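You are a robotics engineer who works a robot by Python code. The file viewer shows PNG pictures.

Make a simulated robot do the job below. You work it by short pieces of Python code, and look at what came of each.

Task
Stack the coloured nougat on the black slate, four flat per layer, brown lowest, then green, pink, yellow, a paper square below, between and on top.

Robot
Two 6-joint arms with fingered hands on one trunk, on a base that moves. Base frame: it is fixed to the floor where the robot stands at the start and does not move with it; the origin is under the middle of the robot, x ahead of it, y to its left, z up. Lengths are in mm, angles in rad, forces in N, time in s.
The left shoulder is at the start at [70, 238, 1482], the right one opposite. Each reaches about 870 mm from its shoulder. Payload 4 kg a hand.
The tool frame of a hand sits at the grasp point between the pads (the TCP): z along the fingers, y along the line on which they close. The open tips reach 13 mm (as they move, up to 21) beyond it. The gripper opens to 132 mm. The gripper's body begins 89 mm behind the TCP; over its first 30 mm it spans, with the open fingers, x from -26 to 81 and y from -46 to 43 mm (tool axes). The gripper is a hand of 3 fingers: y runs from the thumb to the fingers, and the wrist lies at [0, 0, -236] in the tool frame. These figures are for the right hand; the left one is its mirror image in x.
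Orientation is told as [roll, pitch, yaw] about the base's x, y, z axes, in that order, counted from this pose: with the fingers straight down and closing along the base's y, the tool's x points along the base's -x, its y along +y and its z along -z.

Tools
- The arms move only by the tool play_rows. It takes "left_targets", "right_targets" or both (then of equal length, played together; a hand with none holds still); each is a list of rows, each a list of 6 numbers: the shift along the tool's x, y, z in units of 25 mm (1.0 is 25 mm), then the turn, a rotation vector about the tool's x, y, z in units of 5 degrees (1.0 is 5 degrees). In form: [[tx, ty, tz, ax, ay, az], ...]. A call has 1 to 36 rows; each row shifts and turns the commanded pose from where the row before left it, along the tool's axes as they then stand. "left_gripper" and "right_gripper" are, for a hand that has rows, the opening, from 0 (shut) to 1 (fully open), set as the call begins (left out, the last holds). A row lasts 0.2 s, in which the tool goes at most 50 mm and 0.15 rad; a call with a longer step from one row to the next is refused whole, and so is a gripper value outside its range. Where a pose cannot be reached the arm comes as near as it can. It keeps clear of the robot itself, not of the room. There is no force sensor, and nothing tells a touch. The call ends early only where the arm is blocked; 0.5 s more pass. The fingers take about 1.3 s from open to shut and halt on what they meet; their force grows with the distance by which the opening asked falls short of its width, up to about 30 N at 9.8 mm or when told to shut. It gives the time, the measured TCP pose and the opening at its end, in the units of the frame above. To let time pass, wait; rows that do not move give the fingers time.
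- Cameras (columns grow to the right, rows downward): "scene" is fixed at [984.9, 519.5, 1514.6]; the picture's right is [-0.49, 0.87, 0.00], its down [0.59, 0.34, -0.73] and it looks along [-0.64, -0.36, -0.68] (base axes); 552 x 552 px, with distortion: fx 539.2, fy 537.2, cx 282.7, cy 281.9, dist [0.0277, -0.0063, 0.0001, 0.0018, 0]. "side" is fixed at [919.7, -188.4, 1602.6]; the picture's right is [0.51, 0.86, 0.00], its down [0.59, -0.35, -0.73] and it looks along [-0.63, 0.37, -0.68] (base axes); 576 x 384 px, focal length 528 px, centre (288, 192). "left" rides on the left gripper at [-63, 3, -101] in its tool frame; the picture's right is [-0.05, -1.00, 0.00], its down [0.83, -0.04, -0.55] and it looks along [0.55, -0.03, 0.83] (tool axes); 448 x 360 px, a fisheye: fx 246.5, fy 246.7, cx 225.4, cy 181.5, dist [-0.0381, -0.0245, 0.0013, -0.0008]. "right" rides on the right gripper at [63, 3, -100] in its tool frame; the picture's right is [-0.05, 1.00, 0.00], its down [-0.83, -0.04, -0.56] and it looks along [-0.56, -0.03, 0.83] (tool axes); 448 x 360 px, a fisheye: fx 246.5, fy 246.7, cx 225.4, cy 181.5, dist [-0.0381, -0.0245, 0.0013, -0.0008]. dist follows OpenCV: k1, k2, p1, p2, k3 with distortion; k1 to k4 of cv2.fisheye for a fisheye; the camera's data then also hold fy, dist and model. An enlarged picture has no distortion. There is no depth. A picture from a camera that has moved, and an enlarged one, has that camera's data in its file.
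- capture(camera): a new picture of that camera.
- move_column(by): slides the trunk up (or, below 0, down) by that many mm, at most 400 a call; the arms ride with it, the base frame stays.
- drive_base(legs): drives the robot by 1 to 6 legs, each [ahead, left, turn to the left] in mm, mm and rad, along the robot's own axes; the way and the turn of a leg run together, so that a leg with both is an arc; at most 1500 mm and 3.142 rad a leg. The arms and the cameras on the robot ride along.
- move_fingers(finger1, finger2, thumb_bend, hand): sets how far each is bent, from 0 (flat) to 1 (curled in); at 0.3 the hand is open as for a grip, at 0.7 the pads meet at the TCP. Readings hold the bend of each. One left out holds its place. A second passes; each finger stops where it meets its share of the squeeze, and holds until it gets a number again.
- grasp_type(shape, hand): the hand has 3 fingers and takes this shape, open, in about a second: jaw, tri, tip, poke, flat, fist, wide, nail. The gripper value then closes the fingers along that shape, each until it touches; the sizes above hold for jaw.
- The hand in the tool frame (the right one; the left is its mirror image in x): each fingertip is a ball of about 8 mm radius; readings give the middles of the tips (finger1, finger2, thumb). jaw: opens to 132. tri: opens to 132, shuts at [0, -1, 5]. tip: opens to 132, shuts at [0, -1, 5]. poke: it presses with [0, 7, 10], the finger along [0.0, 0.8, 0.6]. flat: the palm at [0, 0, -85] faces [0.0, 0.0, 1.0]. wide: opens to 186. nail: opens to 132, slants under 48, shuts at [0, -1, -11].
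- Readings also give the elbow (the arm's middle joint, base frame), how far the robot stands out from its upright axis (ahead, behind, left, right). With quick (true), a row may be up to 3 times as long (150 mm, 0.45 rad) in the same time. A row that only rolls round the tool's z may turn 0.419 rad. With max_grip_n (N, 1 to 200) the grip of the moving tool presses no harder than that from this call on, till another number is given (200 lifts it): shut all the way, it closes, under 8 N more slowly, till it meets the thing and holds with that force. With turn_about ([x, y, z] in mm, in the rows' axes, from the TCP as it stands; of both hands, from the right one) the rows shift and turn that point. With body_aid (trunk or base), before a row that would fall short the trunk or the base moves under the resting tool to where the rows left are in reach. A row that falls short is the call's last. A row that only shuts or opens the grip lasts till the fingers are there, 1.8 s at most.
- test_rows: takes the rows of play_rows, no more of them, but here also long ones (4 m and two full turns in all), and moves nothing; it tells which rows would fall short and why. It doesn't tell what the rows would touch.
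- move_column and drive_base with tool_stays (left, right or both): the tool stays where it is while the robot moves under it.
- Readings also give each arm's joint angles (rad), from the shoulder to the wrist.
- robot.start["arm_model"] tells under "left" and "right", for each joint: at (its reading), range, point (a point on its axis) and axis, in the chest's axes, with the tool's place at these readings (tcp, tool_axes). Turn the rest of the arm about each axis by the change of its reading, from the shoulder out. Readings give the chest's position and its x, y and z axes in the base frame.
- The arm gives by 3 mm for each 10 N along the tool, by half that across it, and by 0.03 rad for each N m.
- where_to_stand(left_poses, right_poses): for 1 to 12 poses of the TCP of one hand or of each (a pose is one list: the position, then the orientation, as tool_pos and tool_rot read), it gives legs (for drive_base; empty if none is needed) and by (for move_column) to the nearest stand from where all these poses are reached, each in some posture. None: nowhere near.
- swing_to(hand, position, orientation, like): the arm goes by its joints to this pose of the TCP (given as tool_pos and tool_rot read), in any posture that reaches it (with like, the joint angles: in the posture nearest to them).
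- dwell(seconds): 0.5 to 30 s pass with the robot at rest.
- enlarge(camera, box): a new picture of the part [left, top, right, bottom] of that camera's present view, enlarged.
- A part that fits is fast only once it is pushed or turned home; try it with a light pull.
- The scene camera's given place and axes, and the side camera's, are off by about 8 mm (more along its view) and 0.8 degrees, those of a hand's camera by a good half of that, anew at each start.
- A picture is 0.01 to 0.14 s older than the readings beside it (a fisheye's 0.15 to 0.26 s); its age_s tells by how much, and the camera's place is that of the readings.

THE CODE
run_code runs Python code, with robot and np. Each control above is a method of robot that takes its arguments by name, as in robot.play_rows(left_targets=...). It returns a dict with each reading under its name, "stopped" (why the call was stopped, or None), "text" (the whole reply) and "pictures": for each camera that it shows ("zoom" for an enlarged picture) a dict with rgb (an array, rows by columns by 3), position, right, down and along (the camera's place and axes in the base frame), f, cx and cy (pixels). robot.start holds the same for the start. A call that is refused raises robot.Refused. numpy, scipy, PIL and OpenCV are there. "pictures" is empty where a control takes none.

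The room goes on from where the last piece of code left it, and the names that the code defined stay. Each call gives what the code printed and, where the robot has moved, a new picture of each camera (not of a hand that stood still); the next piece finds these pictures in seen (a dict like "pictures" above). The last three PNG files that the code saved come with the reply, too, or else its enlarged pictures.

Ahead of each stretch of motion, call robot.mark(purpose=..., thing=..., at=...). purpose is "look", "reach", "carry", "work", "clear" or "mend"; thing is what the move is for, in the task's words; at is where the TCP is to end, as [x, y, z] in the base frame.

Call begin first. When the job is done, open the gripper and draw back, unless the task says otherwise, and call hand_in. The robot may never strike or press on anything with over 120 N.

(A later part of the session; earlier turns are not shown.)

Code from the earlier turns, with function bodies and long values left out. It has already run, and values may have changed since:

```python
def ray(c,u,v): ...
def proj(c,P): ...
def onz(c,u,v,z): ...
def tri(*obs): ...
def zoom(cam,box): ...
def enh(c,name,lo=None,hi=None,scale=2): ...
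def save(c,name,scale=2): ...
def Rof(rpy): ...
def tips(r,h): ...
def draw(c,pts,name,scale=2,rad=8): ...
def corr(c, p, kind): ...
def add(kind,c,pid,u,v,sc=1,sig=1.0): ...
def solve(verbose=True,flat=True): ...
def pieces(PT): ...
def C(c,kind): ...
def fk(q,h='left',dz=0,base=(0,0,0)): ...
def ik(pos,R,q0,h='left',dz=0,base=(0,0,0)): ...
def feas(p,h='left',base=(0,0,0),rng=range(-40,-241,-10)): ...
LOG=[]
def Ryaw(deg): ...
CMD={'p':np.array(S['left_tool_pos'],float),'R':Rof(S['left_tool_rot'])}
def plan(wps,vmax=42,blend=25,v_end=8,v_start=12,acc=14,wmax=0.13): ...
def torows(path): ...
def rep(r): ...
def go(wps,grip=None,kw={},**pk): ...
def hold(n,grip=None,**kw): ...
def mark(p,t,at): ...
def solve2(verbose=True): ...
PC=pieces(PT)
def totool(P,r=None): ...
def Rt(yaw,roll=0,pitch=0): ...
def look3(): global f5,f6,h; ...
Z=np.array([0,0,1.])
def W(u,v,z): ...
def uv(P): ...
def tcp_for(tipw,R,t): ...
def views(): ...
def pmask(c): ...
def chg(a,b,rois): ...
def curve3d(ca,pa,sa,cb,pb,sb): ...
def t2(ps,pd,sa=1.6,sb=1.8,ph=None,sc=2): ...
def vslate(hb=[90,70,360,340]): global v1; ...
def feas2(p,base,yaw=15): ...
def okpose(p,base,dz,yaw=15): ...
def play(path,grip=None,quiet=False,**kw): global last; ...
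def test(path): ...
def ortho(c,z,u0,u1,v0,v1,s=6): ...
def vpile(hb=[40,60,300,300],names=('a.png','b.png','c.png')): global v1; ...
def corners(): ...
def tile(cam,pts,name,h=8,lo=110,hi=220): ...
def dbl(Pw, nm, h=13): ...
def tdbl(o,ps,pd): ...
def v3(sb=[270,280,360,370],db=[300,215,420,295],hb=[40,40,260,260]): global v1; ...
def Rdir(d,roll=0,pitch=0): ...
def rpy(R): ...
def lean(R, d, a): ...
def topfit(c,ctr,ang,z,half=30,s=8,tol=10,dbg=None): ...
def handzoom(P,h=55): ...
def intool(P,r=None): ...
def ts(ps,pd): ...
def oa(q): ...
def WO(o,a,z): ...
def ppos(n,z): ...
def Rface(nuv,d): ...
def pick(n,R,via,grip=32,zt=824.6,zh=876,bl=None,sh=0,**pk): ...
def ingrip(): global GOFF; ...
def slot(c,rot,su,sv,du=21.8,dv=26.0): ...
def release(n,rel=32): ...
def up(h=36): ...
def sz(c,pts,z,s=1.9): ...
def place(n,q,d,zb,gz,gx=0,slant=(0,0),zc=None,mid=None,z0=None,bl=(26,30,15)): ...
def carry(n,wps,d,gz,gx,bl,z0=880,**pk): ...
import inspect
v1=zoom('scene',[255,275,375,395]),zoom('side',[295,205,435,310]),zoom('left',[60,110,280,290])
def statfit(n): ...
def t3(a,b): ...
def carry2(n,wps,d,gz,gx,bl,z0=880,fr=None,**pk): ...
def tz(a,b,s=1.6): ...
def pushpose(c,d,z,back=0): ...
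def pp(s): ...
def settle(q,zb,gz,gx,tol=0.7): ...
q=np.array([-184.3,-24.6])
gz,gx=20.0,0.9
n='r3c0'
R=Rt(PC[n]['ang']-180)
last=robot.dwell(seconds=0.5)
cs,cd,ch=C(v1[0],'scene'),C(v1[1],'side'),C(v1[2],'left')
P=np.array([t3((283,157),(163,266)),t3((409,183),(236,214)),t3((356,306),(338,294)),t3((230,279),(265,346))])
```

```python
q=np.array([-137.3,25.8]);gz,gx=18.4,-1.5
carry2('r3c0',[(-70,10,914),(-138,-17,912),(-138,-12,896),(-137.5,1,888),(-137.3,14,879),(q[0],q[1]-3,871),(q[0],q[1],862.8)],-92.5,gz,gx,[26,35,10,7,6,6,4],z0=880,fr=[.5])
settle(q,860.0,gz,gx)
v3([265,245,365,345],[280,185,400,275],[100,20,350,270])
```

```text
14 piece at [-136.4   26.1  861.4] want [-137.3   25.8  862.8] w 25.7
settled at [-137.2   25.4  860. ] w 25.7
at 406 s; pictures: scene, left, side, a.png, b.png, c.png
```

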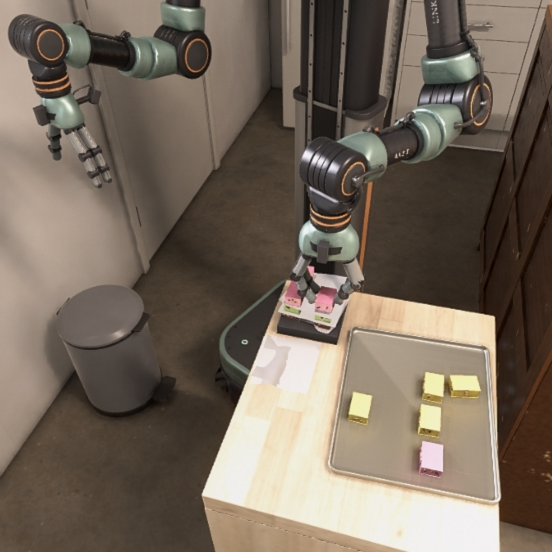

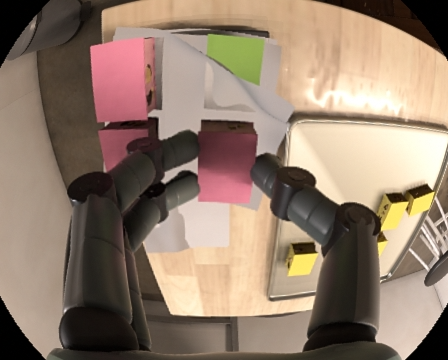

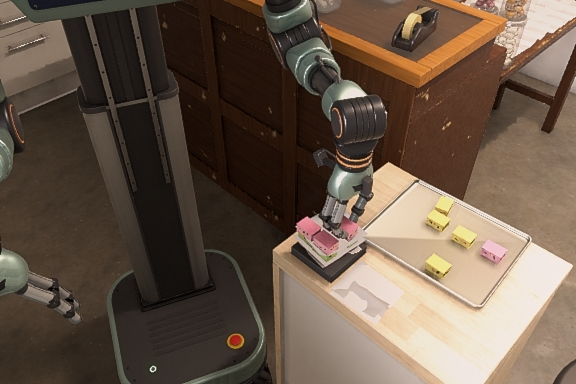

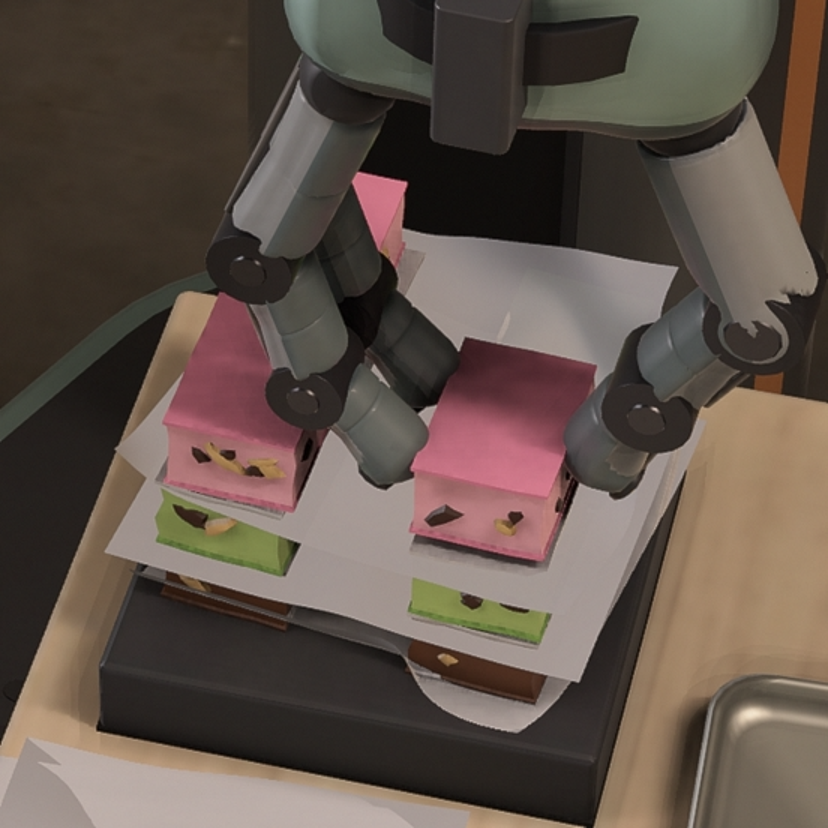

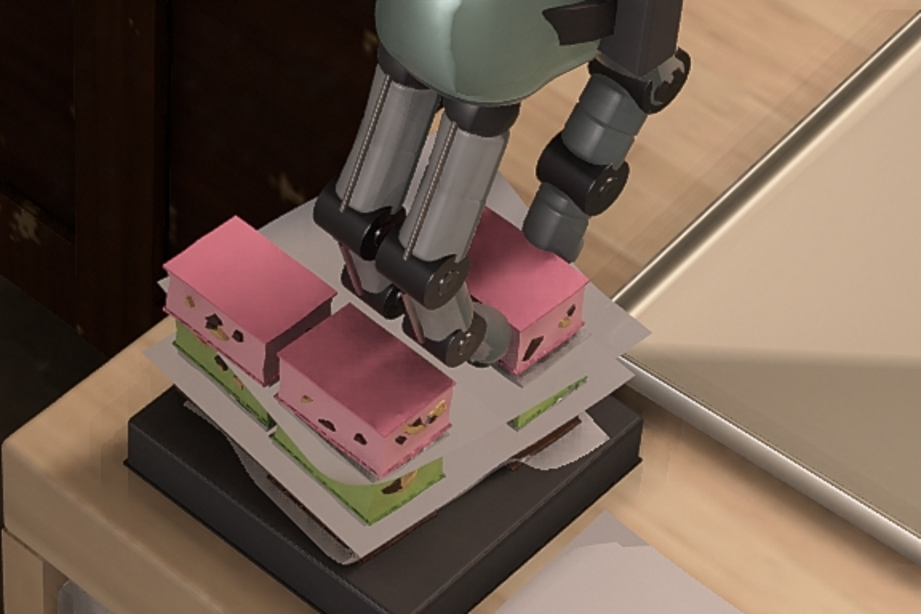

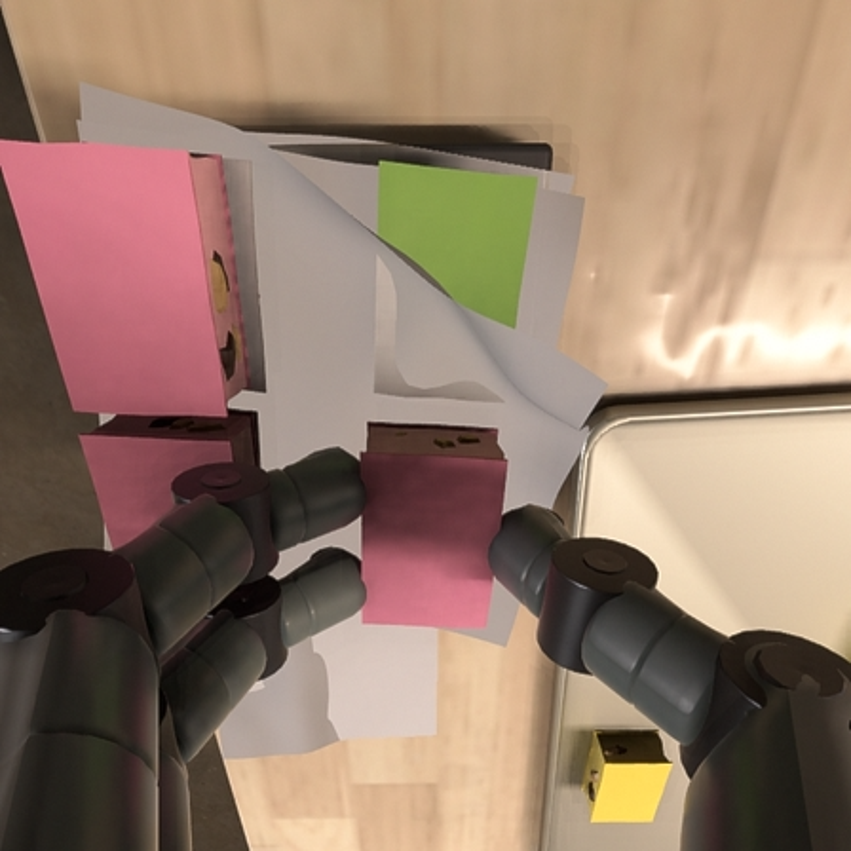

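```python
n='r3c2';R=Rt(PC[n]['ang']-180)
release('r3c0')
pick(n,R,[up(38)],bl=[18])
last=robot.dwell(seconds=0.5)
g=ingrip();print(last['left_fingertips'])
v3([265,245,365,345],[280,185,400,275],[100,20,350,270])
```

```text
w 26.0 [ 78.6 219.3 824.2] aim [ 77.4 219.2 824.6]
in tool [-1.2  2.2  1.2] dang -1.3 (np.float64(39.75), np.float64(26.75))
[[-12.2, 20.3, 5.3], [12.3, 19.6, 5.2], [0.6, -21.1, 2.3]]
at 412 s; pictures: scene, left, side, a.png, b.png, c.png
```

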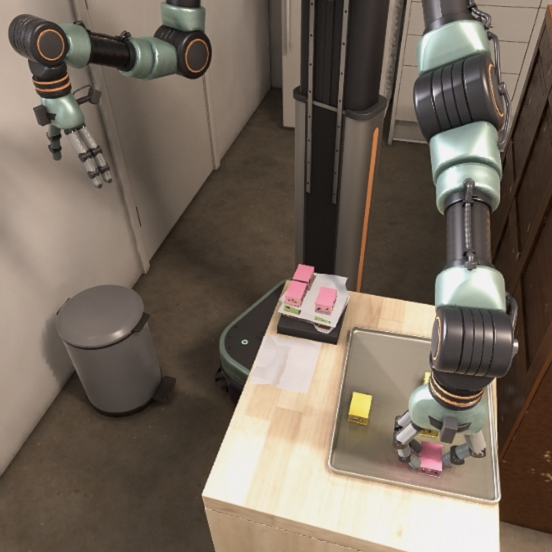

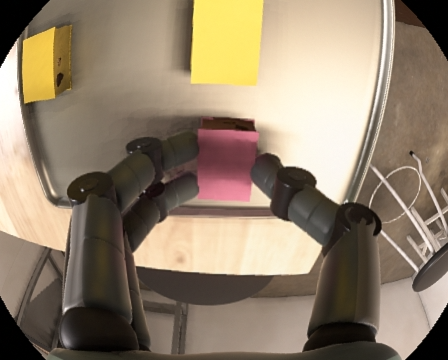

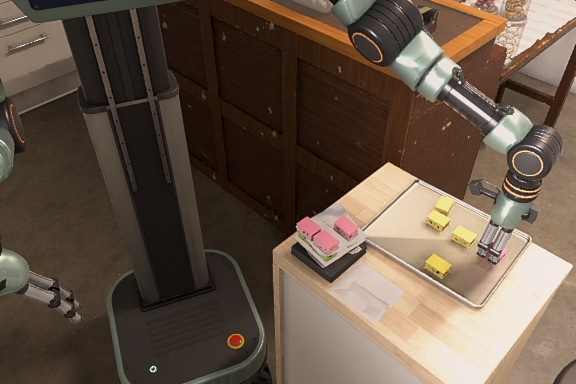

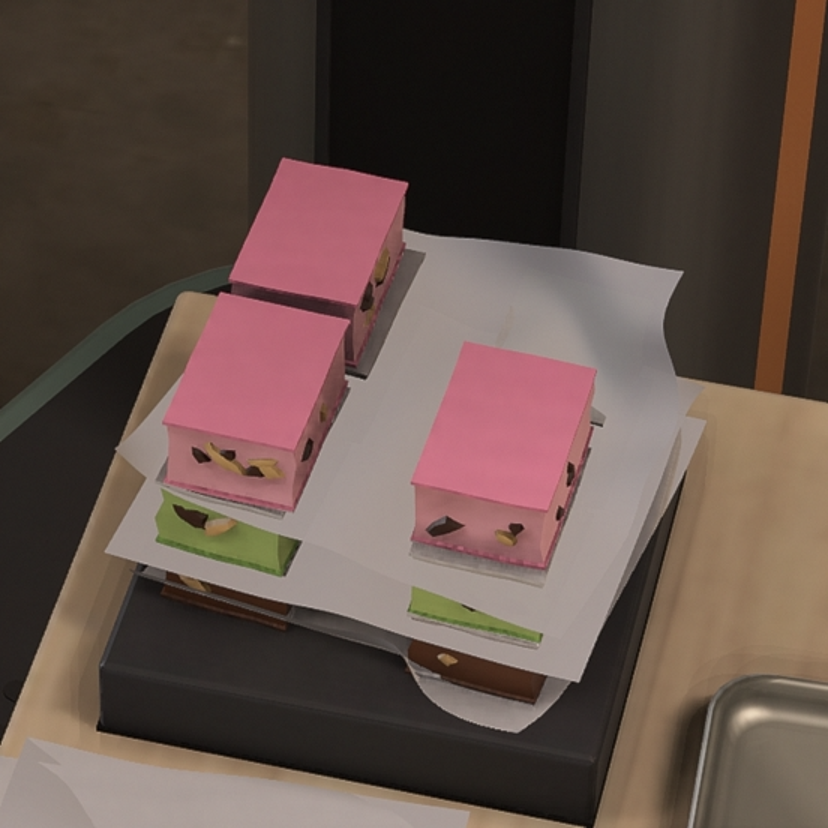

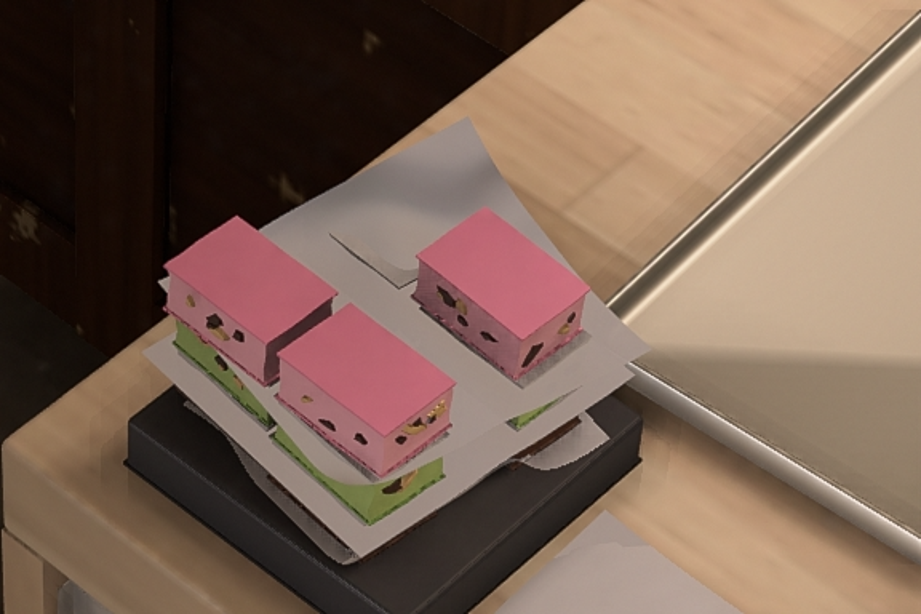

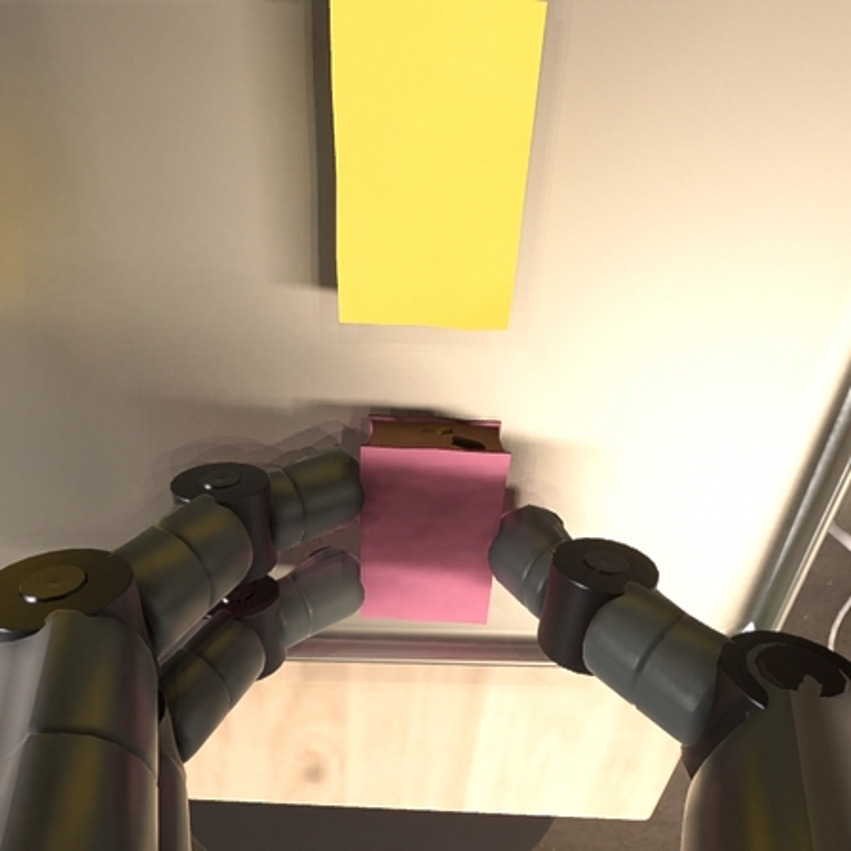

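```python
cs,cd,ch=C(v1[0],'scene'),C(v1[1],'side'),C(v1[2],'left')
print('pinkFL');P=np.array([t3((464,342),(415,256)),t3((597,368),(486,207)),t3((546,508),(590,287)),t3((412,483),(520,339))]);print(P.mean(0),np.degrees(np.arctan2(*((P[2]+P[3]-P[0]-P[1])[1::-1]))))
nl=t3((684,271),(467,116));fl=t3((549,640),(650,350))
print('near edge');curve3d(cs,[(480,238),(590,252),(640,264)],1.5,cd,[(260,228),(300,205),(345,180),(400,152),(467,116)],1.6)
print('left edge');curve3d(cs,[(664,325),(680,400),(660,470)],1.5,cd,[(467,116),(490,160),(515,200),(550,240),(590,290),(650,350)],1.6)
```

```text
pinkFL
[-157.8   12.7  876.9] [np.float64(0.0), np.float64(0.0)]
[-155.9   40.4  877.7] [np.float64(0.2), np.float64(0.2)]
[-116.7   38.3  875.9] [np.float64(0.1), np.float64(0.1)]
[-118.6   11.1  874.4] [np.float64(0.3), np.float64(0.3)]
[-137.3   25.6  876.2] -2.7336469325777295
[-175.4   53.8  890.2] [np.float64(0.0), np.float64(0.0)]
[-97.9  43.7 859.8] [np.float64(0.6), np.float64(0.6)]
near edge
(480, 238) [283.5 214.5] [-201.1    6.9  866.1] 0.0
(590, 252) [392.5 155.8] [-184.5   33.1  882.7] 0.0
(640, 264) [428.5 136.7] [-180.8   44.1  885.1] 0.0
left edge
(664, 325) [486.2 152.8] [-166.1   51.9  883.3] 0.0
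(680, 400) [508.9 190.2] [-160.7   57.1  868.5] 0.0
(660, 470) [543.9 233. ] [-146.3   56.1  862.2] 0.1
at 412 s; pictures: none, as the robot has not moved
```

```python
q=np.array([-182.0,28.0]);gz,gx=18.5,-2.2
carry2('r3c2',[(-85,55,902),(-150,17,898),(-157,19,883.5),(q[0]-1.2,q[1]-1,882),(q[0],q[1],863.5)],-92.5,gz,gx,[26,35,12,7,4],z0=880,fr=[.7])
settle(q,860.5,gz,gx)
v3([265,245,365,345],[280,185,400,275],[100,20,350,270])
```

```text
16 piece at [-182.    27.4  863.6] want [-182.    28.   863.5] w 26.1
settled at [-181.9   28.5  861.4] w 26.1
at 416 s; pictures: scene, left, side, a.png, b.png, c.png
```

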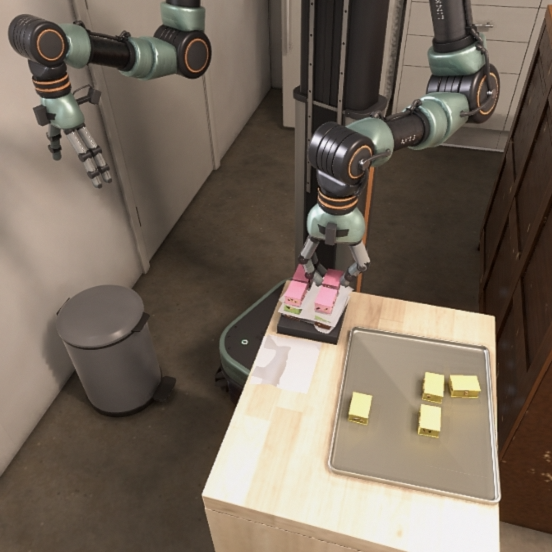

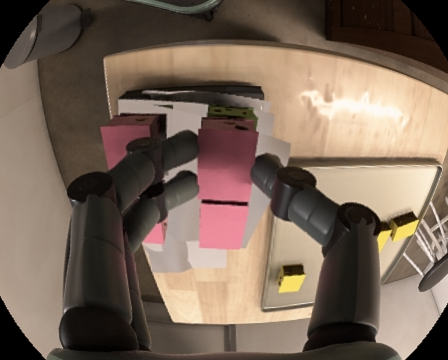

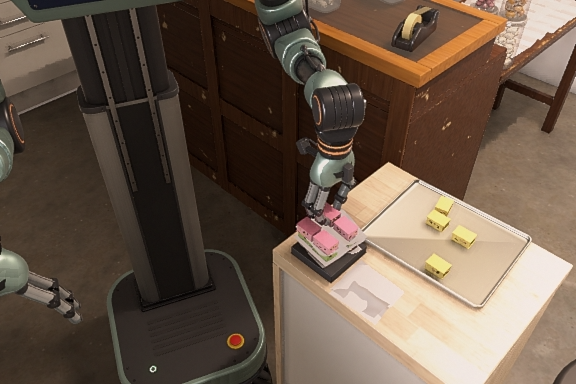

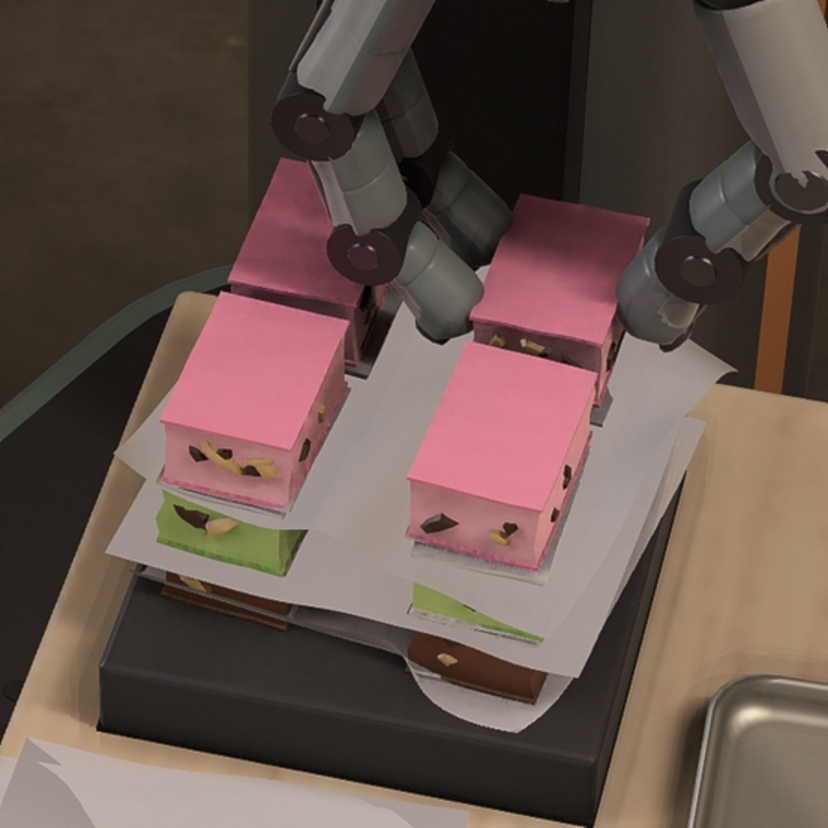

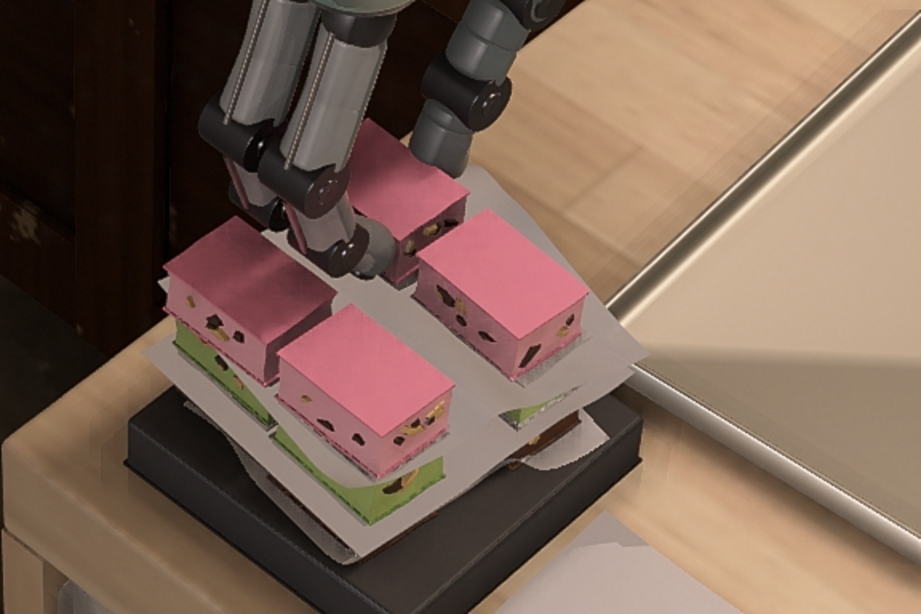

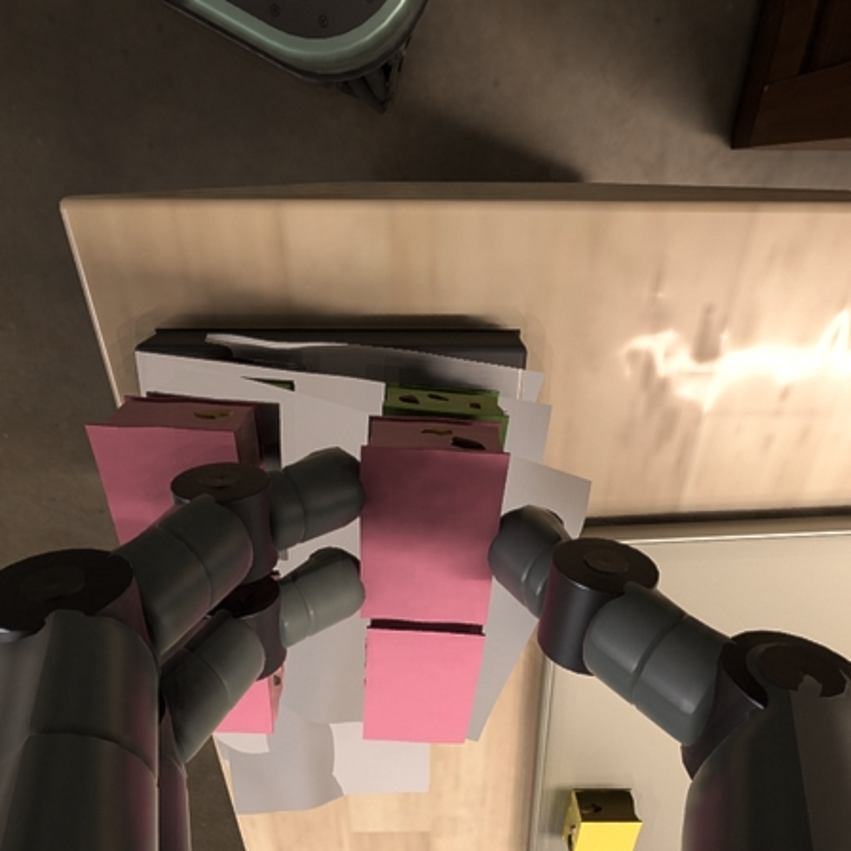

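```python
v1=zoom('scene',[245,325,330,400]),zoom('side',[322,255,412,330]),zoom('left',[140,225,250,300])
save(v1[0],'a.png',1.7);save(v1[1],'b.png',1.7);save(v1[2],'c.png',1.9)
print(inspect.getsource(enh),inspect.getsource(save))
```

```text
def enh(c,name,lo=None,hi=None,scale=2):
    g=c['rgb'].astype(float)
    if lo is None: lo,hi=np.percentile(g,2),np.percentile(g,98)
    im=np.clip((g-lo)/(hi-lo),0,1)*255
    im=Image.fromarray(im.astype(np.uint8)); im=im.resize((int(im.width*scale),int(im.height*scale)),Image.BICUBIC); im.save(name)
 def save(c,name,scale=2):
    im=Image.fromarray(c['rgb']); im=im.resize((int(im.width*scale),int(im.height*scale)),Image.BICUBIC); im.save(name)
at 416 s; pictures: a.png, b.png, c.png
```

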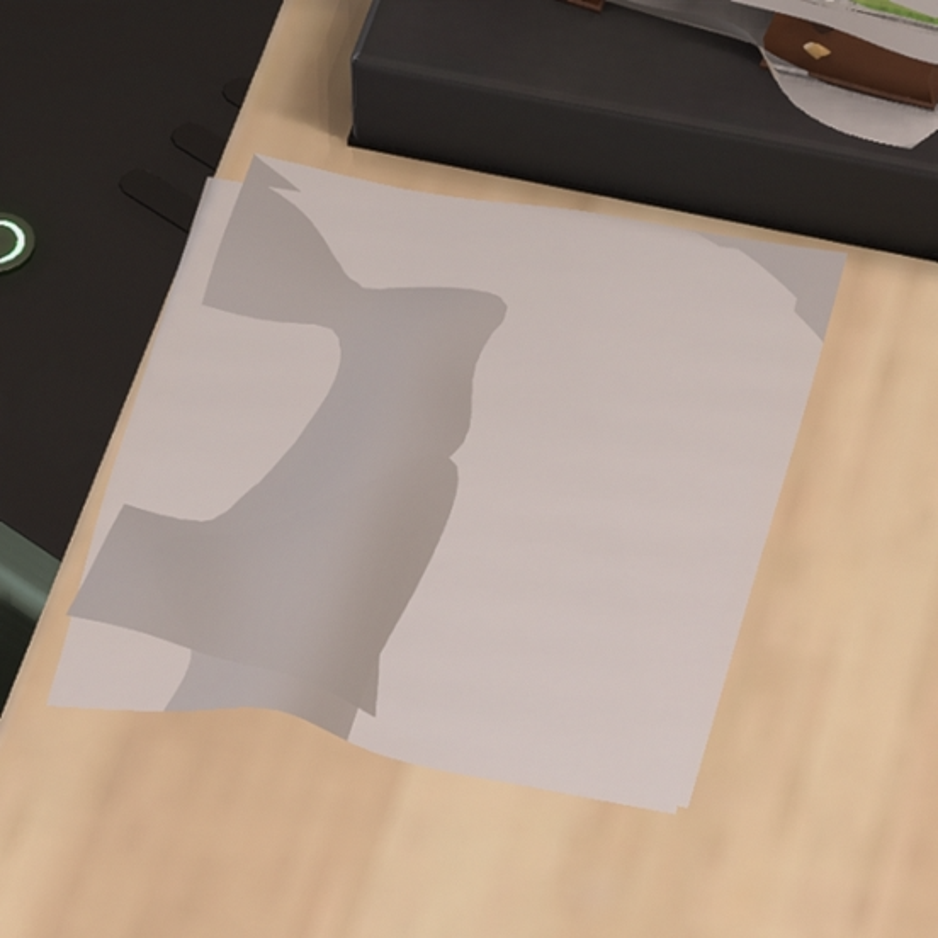

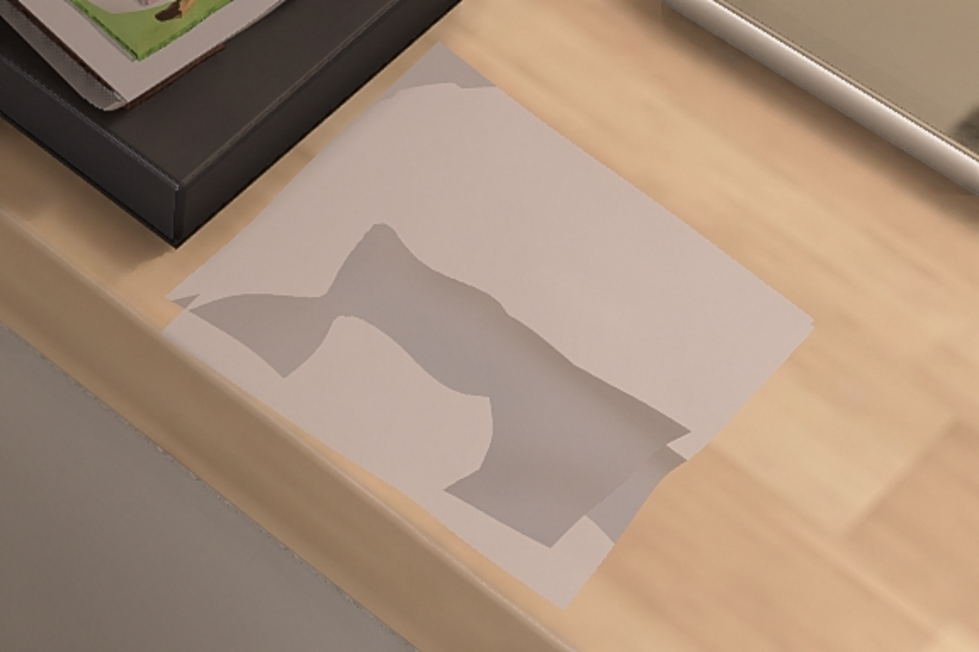

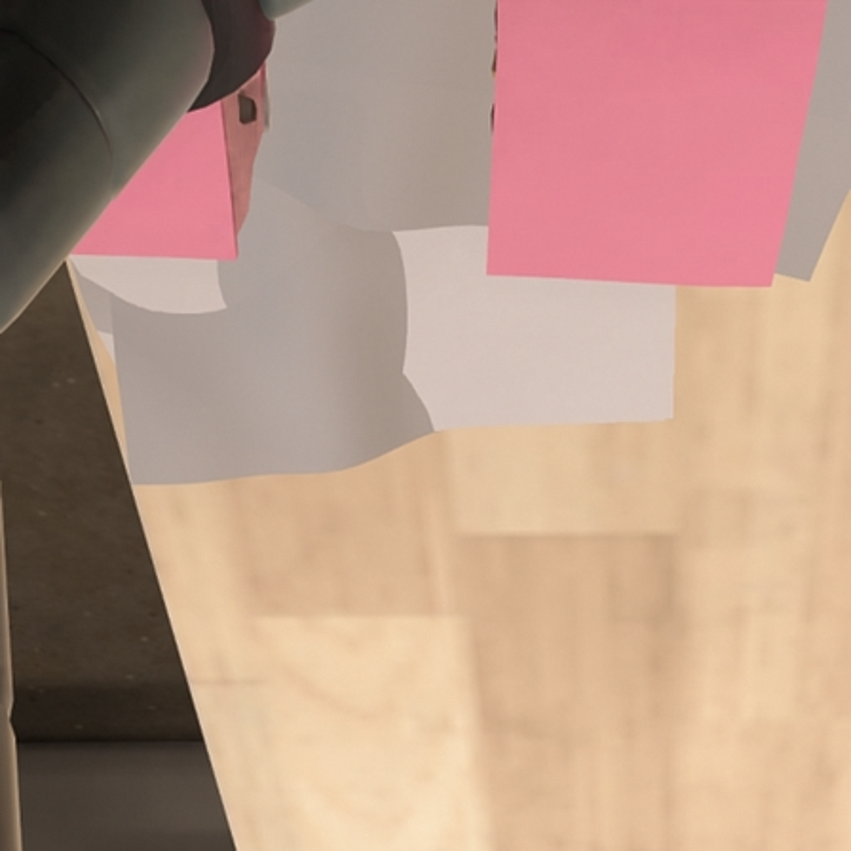

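```python
cs,cd,ch=C(v1[0],'scene'),C(v1[1],'side'),C(v1[2],'left')
def t4(a,b): return t2(a,b,1.7,1.7)
print('S fr');t2((68,614),(551,548),1.7,1.7,(131,484),1.9)
print('S far pts');t4((191,649),(585,516));t4((358,708),(666,444));t4((376,716),(691,432))
print('S right');t4((124,505),(444,490));t4((202,303),(283,377));t4((255,154),(167,296))
print('B');t4((47,705),(566,608));t4((165,711),(615,543));t4((347,741),(688,461));t4((678,813),(813,326));t4((689,806),(813,318));t4((207,178),(160,332));t4((846,254),(442,42))
z1=zoom('scene',[247,372,287,392]);z2=zoom('side',[365,298,395,328]);enh(z1,'a.png',120,200,1.7);enh(z2,'b.png',120,200,1.7)
z3=zoom('left',[150,255,205,275]);enh(z3,'c.png',130,220,1.9)
```

```text
S fr
[  4.4 -62.  813.6] [np.float64(0.2), np.float64(1.0), np.float64(1.0)]
S far pts
[  1.8 -45.3 806.5] [np.float64(1.1), np.float64(1.1)]
[  3.4 -19.5 804.9] [np.float64(0.2), np.float64(0.2)]
[  6.5 -15.9 808.4] [np.float64(0.1), np.float64(0.1)]
S right
[-20.9 -61.9 807.6] [np.float64(0.1), np.float64(0.1)]
[-62.5 -62.6 805.3] [np.float64(0.2), np.float64(0.2)]
[-93.7 -63.6 804.7] [np.float64(0.0), np.float64(0.0)]
B
[ 12.1 -63.2 802.2] [np.float64(0.1), np.float64(0.1)]
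[ 10.6 -45.9 804.8] [np.float64(0.1), np.float64(0.1)]
[  9.  -19.5 804.6] [np.float64(0.1), np.float64(0.1)]
[  6.6  28.2 801.3] [np.float64(0.0), np.float64(0.0)]
[  5.5  29.5 802. ] [np.float64(0.0), np.float64(0.0)]
[-89.6 -70.2 802. ] [np.float64(0.2), np.float64(0.2)]
[-95.1  29.6 806.6] [np.float64(0.1), np.float64(0.1)]
at 416 s; pictures: a.png, b.png, c.png
```

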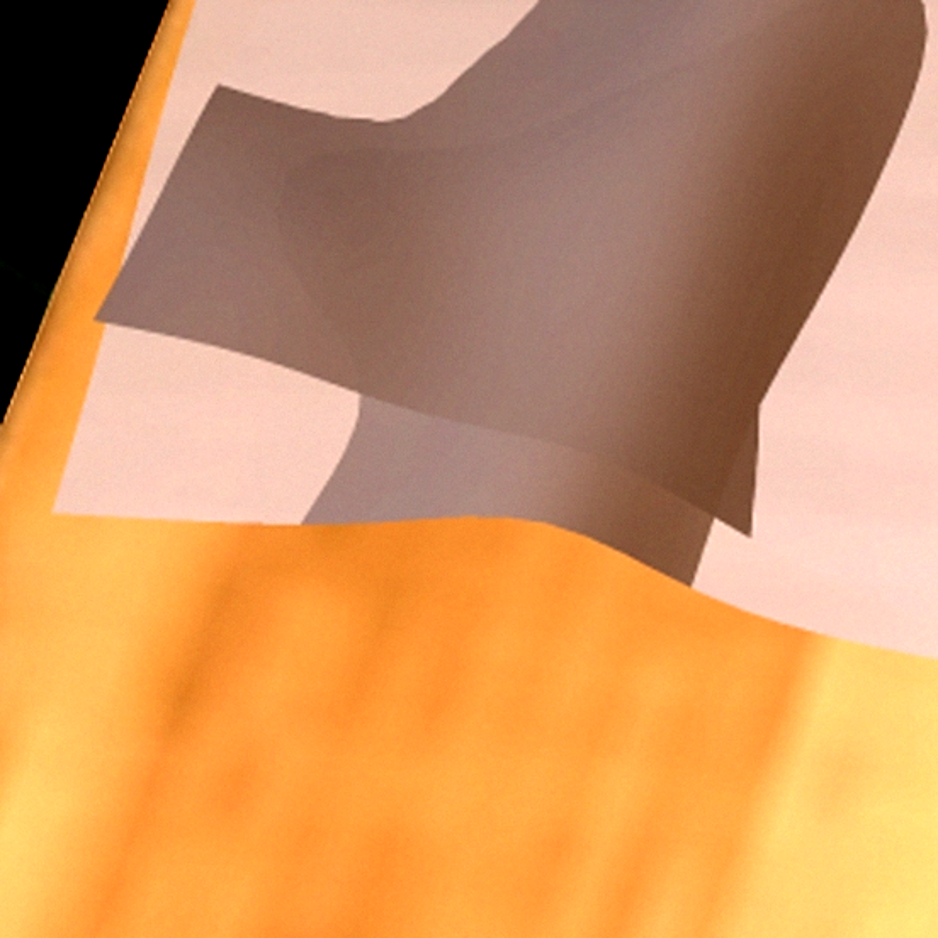

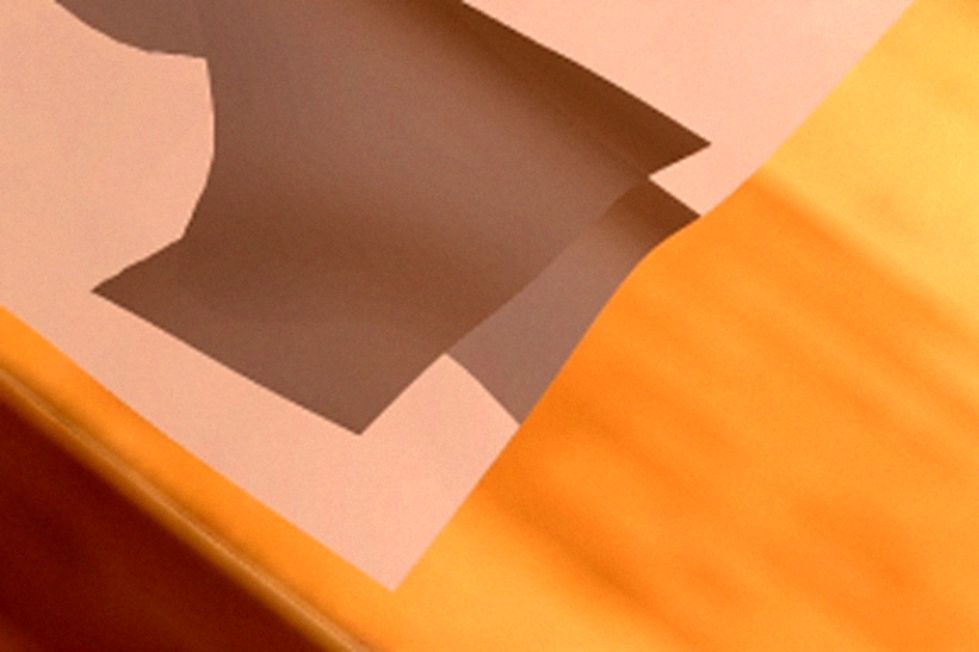

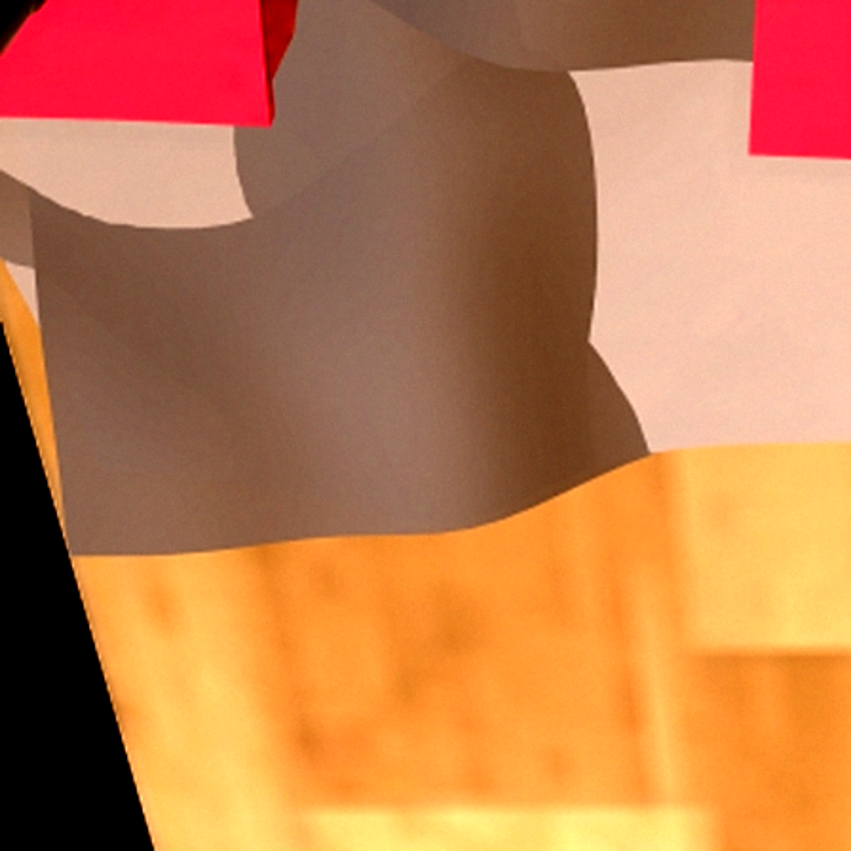

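```python
D={};E={}
for r in LOG:
    if 'left_bend' in r:
        b=r['left_bend'];f=np.array(r['left_fingertips'])
        D.setdefault(b[0],[]).append(f[0][1:]);D.setdefault(b[1],[]).append(f[1][1:]);E.setdefault(b[2],[]).append(f[2][1:])
print('F',[(k,np.median(v,0).round(1).tolist()) for k,v in sorted(D.items())])
print('T',[(k,np.median(v,0).round(1).tolist()) for k,v in sorted(E.items())])
for d in (120,135):
  for roll in (0,-10,10):
    R=Rdir(d,roll);tg=W(-16,-42,817)
    path=plan([up(40),(W(-140,10,925),Rdir(-30)),(W(-70,-20,900),Rdir(50)),(tg+Z*40,R),(tg,R)],blend=[15,30,30,15],wmax=0.145)
    print(d,roll,len(path),end=' ')
    try: print(test(path[:36])[:160].replace('\n',' | '))
    except Exception as e: print(e)
print([k for k in last.keys()])
print(last['left_joints'] if 'left_joints' in last else '', [j['range'] for j in robot.start['arm_model']['left']['joints']] if 'joints' in robot.start['arm_model']['left'] else robot.start['arm_model']['left'].keys())
```

```text
F [(0.3, [74.2, 5.8]), (0.39, [59.4, 4.9]), (0.4, [58.1, 4.6]), (0.48, [45.0, 6.1]), (0.51, [37.8, 6.3]), (0.52, [38.1, 6.7]), (0.55, [33.2, 5.4]), (0.56, [31.4, 5.3]), (0.57, [29.9, 4.8]), (0.58, [28.1, 5.0]), (0.59, [26.3, 4.8]), (0.6, [24.0, 5.1]), (0.61, [23.2, 5.0]), (0.62, [21.4, 5.2]), (0.63, [20.1, 4.9]), (0.64, [18.6, 4.4]), (0.66, [15.2, 5.1]), (0.67, [12.1, 5.4]), (0.68, [11.5, 5.1]), (0.71, [5.8, 3.8]), (0.72, [5.5, 3.3]), (0.73, [2.1, 1.4]), (0.74, [-1.6, 3.3]), (0.75, [-1.1, 0.0]), (0.76, [-6.7, 1.5])]
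T [(0.28, [-75.4, 4.7]), (0.29, [-75.3, 3.9]), (0.3, [-75.4, 3.6]), (0.39, [-59.4, 4.7]), (0.4, [-59.4, 4.7]), (0.47, [-45.7, 4.5]), (0.48, [-45.1, 4.0]), (0.5, [-42.6, 3.9]), (0.51, [-39.8, 3.8]), (0.54, [-36.7, 4.7]), (0.55, [-33.6, 4.2]), (0.56, [-31.0, 3.8]), (0.57, [-28.6, 3.0]), (0.58, [-28.2, 4.1]), (0.59, [-27.0, 3.8]), (0.6, [-24.9, 4.0]), (0.61, [-24.7, 4.2]), (0.62, [-21.0, 3.3]), (0.63, [-20.4, 4.0]), (0.64, [-17.8, 2.9]), (0.65, [-15.4, 2.8]), (0.67, [-13.0, 3.8]), (0.68, [-11.8, 3.3]), (0.69, [-11.8, 5.3]), (0.71, [-7.1, 2.8]), (0.73, [-2.6, 0.1]), (0.75, [0.3, -2.0]), (0.76, [0.9, -1.3])]
120 0 31 every row is in reach | left fingertips at the last pose, as now bent (base frame): [[526.0, 238.0, 812.0], [508.0, 221.0, 812.0], [546.0, 200.0, 814.0]]
120 -10 31 every row is in reach | left fingertips at the last pose, as now bent (base frame): [[525.0, 238.0, 816.0], [508.0, 222.0, 816.0], [545.0, 201.0, 810.0]]
120 10 31 every row is in reach | left fingertips at the last pose, as now bent (base frame): [[526.0, 237.0, 809.0], [509.0, 220.0, 809.0], [546.0, 200.0, 818.0]]
135 0 33 every row is in reach | left fingertips at the last pose, as now bent (base frame): [[520.0, 236.0, 812.0], [507.0, 215.0, 812.0], [549.0, 204.0, 814.0]]
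135 -10 33 every row is in reach | left fingertips at the last pose, as now bent (base frame): [[520.0, 236.0, 816.0], [507.0, 216.0, 816.0], [548.0, 205.0, 810.0]]
135 10 33 every row is in reach | left fingertips at the last pose, as now bent (base frame): [[521.0, 235.0, 809.0], [509.0, 215.0, 809.0], [549.0, 205.0, 818.0]]
['stopped', 'text', 'time_s', 'left_tool_pos', 'left_tool_rot', 'left_gripper_width', 'left_shape', 'left_bend', 'left_fingertips', 'left_joint angles', 'left_elbow', 'right_tool_pos', 'right_tool_rot', 'right_gripper_width', 'right_shape', 'right_bend', 'right_fingertips', 'right_joint angles', 'right_elbow', "left joints allow a turn about the tool's z of", 'trunk travel left (down, up)', 'robot x, y, heading', 'stands out', 'chest position', 'chest axes', 'pictures']
 dict_keys(['at', 'range', 'point', 'axis', 'slides', 'tcp', 'tool_axes'])
at 416 s; pictures: scene, side
```

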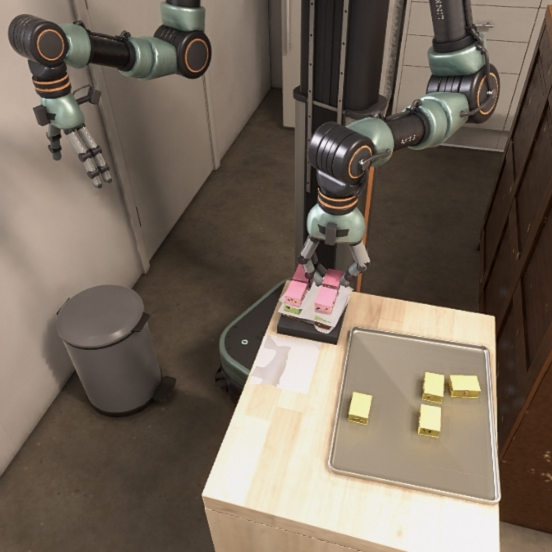

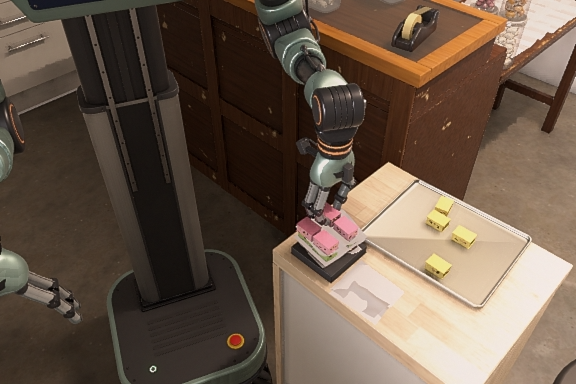

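```python
R=Rdir(135,-4);tg=W(-13.6,-44,818)
path=plan([(CMD['p']+Z*32,Rdir(-88)),(W(-140,15,922),Rdir(-30)),(W(-70,-15,900),Rdir(52)),(tg+Z*24,R)],blend=[15,30,30],wmax=0.148,v_start=8,v_end=7)
t=test(path);print(len(path),t[:100]);assert 'every row' in t
release('r3c2')
mark('reach','paper square',tg)
play(path)
last=robot.move_fingers(finger1=.69,finger2=.69,thumb_bend=.52,hand='left');print(last['left_bend'],last['left_fingertips'])
print(uv(tips(last,'left')))
v3([245,325,330,400],[322,255,412,330],[110,90,330,270])
z=zoom('scene',[265,245,365,345]);save(z,'c.png',1.5)
```

```text
31 every row is in reach
left fingertips at the last pose, as now bent (base frame): [[523.0, 235.0, 83
t 424.6 stop None pos [534.2, 214.1, 842.4] err [-0.3  0.1  0.4] roterr [-0.002, 0.004, -0.004] w 32.1 tips [[-12.0, 23.3, 5.2], [12.5, 22.3, 5.5], [0.3, -24.6, 4.0]] bend [0.61, 0.61, 0.6] chest 1401.9
[0.67, 0.67, 0.52] [[-12.8, 12.3, 6.4], [11.6, 12.4, 6.1], [0.2, -39.2, 3.6]]
[[-13.9 -25.9 836.9]
 [-31.3 -43.  837.2]
 [ 13.2 -71.7 836. ]]
at 426 s; pictures: scene, left, side, a.png, b.png, c.png
```

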